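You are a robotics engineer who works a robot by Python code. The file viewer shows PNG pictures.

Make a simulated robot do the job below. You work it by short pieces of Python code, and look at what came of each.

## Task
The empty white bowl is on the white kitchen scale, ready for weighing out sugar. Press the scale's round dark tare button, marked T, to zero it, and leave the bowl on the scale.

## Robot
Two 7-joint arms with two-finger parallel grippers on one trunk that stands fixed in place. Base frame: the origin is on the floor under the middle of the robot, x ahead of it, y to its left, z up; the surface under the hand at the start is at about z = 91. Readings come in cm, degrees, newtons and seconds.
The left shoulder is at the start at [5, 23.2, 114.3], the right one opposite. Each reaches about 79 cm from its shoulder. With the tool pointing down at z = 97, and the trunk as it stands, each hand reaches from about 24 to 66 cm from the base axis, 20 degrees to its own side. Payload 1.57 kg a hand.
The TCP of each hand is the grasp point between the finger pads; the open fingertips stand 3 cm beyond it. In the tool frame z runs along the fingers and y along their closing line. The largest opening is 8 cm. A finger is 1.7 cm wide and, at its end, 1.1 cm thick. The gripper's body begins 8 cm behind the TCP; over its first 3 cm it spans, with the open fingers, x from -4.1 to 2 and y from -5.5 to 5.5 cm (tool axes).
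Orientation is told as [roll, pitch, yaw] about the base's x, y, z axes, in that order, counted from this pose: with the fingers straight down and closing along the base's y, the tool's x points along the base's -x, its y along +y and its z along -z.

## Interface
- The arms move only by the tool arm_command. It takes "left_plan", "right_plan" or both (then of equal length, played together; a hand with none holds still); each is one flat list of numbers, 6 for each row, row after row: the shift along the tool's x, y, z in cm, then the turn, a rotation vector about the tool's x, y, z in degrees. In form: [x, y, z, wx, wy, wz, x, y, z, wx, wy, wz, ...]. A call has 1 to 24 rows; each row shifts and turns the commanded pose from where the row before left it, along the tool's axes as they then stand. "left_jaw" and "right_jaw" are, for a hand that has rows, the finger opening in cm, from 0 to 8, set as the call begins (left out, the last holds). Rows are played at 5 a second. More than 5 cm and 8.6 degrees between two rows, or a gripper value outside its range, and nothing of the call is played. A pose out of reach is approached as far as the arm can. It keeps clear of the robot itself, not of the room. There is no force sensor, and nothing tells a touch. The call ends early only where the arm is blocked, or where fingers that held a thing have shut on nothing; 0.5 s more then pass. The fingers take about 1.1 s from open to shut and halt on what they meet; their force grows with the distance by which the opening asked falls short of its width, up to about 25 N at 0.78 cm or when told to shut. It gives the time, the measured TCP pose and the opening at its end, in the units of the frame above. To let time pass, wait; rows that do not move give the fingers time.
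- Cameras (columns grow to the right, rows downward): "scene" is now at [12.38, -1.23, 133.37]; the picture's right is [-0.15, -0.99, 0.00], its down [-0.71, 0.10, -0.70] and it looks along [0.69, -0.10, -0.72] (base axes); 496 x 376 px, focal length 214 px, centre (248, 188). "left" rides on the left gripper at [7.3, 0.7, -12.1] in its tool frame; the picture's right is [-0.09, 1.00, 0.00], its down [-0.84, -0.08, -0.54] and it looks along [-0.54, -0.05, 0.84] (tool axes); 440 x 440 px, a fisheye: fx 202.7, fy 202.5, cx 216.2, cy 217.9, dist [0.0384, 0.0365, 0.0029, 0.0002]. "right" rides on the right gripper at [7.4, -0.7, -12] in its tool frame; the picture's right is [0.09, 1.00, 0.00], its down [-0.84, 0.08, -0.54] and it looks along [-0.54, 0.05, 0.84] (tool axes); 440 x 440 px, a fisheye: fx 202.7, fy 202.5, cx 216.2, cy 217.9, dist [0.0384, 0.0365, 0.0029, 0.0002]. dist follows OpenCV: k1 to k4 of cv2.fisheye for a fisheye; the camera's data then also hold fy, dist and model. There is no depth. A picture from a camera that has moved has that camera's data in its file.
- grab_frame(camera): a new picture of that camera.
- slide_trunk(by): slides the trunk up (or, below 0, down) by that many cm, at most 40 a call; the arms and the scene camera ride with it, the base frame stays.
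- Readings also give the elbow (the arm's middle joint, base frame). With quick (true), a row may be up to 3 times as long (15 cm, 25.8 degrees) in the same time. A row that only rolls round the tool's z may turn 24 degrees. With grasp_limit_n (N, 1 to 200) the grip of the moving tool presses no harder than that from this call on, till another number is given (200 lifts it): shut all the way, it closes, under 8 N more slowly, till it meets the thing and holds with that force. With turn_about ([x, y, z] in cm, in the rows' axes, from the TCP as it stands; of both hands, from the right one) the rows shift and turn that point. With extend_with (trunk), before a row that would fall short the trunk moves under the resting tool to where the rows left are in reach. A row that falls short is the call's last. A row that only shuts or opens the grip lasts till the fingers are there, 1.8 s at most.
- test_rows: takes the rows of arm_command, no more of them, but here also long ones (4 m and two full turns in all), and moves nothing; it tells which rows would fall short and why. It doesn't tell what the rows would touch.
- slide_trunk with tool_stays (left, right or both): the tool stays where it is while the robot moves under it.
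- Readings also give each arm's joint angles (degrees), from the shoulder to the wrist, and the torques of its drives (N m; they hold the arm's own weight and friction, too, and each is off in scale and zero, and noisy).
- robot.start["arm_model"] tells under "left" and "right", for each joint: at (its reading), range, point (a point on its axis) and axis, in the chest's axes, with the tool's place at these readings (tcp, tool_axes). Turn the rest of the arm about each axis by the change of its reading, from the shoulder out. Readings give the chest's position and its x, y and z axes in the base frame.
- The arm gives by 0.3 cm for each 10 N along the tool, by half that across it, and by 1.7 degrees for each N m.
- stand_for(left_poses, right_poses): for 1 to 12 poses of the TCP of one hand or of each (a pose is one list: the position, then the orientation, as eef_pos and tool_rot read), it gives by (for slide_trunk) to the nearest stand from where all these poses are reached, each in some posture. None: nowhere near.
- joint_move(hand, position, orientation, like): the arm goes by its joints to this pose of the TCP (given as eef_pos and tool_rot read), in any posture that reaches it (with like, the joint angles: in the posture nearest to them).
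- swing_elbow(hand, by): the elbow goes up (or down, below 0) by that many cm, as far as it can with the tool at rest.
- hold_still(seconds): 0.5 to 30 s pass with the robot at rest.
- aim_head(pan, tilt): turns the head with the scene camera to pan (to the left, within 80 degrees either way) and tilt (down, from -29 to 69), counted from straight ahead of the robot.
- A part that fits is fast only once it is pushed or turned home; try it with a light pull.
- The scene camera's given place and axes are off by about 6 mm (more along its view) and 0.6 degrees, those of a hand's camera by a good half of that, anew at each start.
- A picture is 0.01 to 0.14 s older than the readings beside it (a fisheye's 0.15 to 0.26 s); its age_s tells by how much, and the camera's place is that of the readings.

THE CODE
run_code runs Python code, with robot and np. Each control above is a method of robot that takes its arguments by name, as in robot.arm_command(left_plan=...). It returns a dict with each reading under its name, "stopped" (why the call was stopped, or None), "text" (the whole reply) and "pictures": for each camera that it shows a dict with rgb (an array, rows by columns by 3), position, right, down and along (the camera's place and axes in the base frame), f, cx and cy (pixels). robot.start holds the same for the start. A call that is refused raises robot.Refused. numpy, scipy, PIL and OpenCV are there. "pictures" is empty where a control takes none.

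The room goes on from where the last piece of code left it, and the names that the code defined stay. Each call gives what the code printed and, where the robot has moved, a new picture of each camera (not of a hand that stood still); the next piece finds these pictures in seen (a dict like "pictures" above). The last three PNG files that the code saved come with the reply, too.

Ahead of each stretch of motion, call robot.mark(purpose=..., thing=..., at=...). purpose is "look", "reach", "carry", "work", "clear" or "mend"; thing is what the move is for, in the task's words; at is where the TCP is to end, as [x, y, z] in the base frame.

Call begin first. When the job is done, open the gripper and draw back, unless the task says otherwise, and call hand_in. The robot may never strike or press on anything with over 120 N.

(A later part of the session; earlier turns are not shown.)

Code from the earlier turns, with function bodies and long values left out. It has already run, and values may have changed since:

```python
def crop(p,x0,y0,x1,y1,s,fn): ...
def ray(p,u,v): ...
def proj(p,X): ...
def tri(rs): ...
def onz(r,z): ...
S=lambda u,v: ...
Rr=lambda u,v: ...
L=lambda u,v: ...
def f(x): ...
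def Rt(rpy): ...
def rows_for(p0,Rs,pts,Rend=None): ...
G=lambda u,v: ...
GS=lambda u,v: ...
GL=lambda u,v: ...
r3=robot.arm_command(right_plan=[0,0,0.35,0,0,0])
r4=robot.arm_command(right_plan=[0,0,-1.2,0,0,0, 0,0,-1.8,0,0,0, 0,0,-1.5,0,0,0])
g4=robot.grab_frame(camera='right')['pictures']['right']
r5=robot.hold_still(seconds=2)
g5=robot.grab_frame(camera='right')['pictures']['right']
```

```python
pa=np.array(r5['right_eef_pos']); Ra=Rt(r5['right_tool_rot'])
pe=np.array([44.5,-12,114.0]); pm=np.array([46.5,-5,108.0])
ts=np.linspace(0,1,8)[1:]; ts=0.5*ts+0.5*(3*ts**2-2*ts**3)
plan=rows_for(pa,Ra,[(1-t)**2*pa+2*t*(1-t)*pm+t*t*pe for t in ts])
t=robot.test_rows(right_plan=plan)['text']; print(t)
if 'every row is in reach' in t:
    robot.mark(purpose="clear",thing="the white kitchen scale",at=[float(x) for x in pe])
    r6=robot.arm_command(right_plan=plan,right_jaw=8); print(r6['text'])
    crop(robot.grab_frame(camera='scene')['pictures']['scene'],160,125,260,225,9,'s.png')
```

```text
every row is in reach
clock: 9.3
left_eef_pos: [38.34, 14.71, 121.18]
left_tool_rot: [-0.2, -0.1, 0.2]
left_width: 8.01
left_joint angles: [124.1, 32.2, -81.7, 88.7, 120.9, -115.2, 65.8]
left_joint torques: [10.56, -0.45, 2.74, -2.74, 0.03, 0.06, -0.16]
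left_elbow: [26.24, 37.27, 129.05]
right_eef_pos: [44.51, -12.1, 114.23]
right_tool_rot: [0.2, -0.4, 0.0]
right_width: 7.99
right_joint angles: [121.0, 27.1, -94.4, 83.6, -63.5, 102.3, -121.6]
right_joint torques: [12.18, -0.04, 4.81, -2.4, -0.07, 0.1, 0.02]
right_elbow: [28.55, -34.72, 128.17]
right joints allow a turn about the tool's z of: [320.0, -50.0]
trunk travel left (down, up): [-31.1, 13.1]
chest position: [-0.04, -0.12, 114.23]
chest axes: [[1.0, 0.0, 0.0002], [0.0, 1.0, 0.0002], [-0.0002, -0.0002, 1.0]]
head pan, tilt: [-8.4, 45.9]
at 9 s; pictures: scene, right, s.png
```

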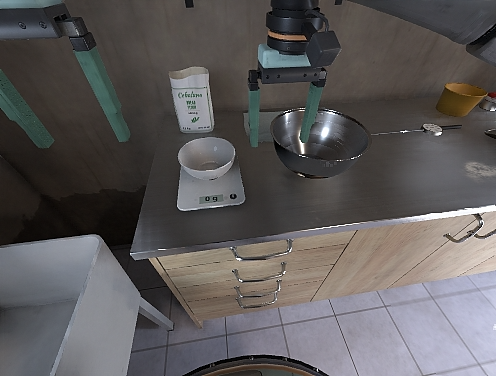

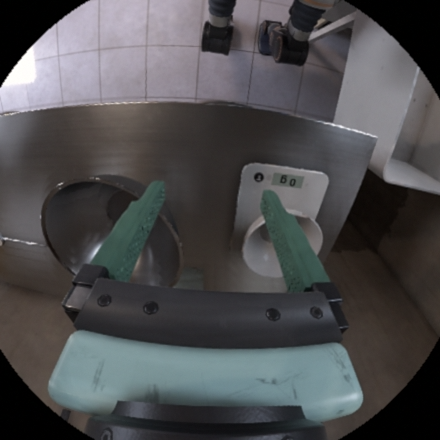

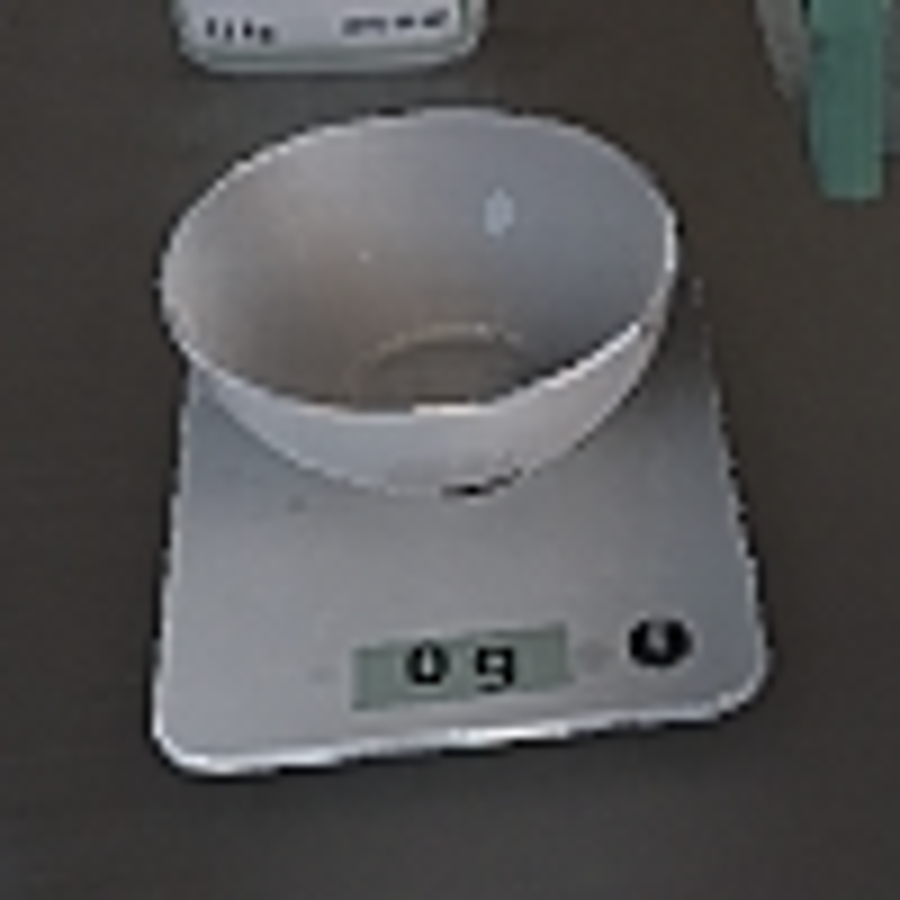

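Request:
hand_in()

```text
Handed in.
```

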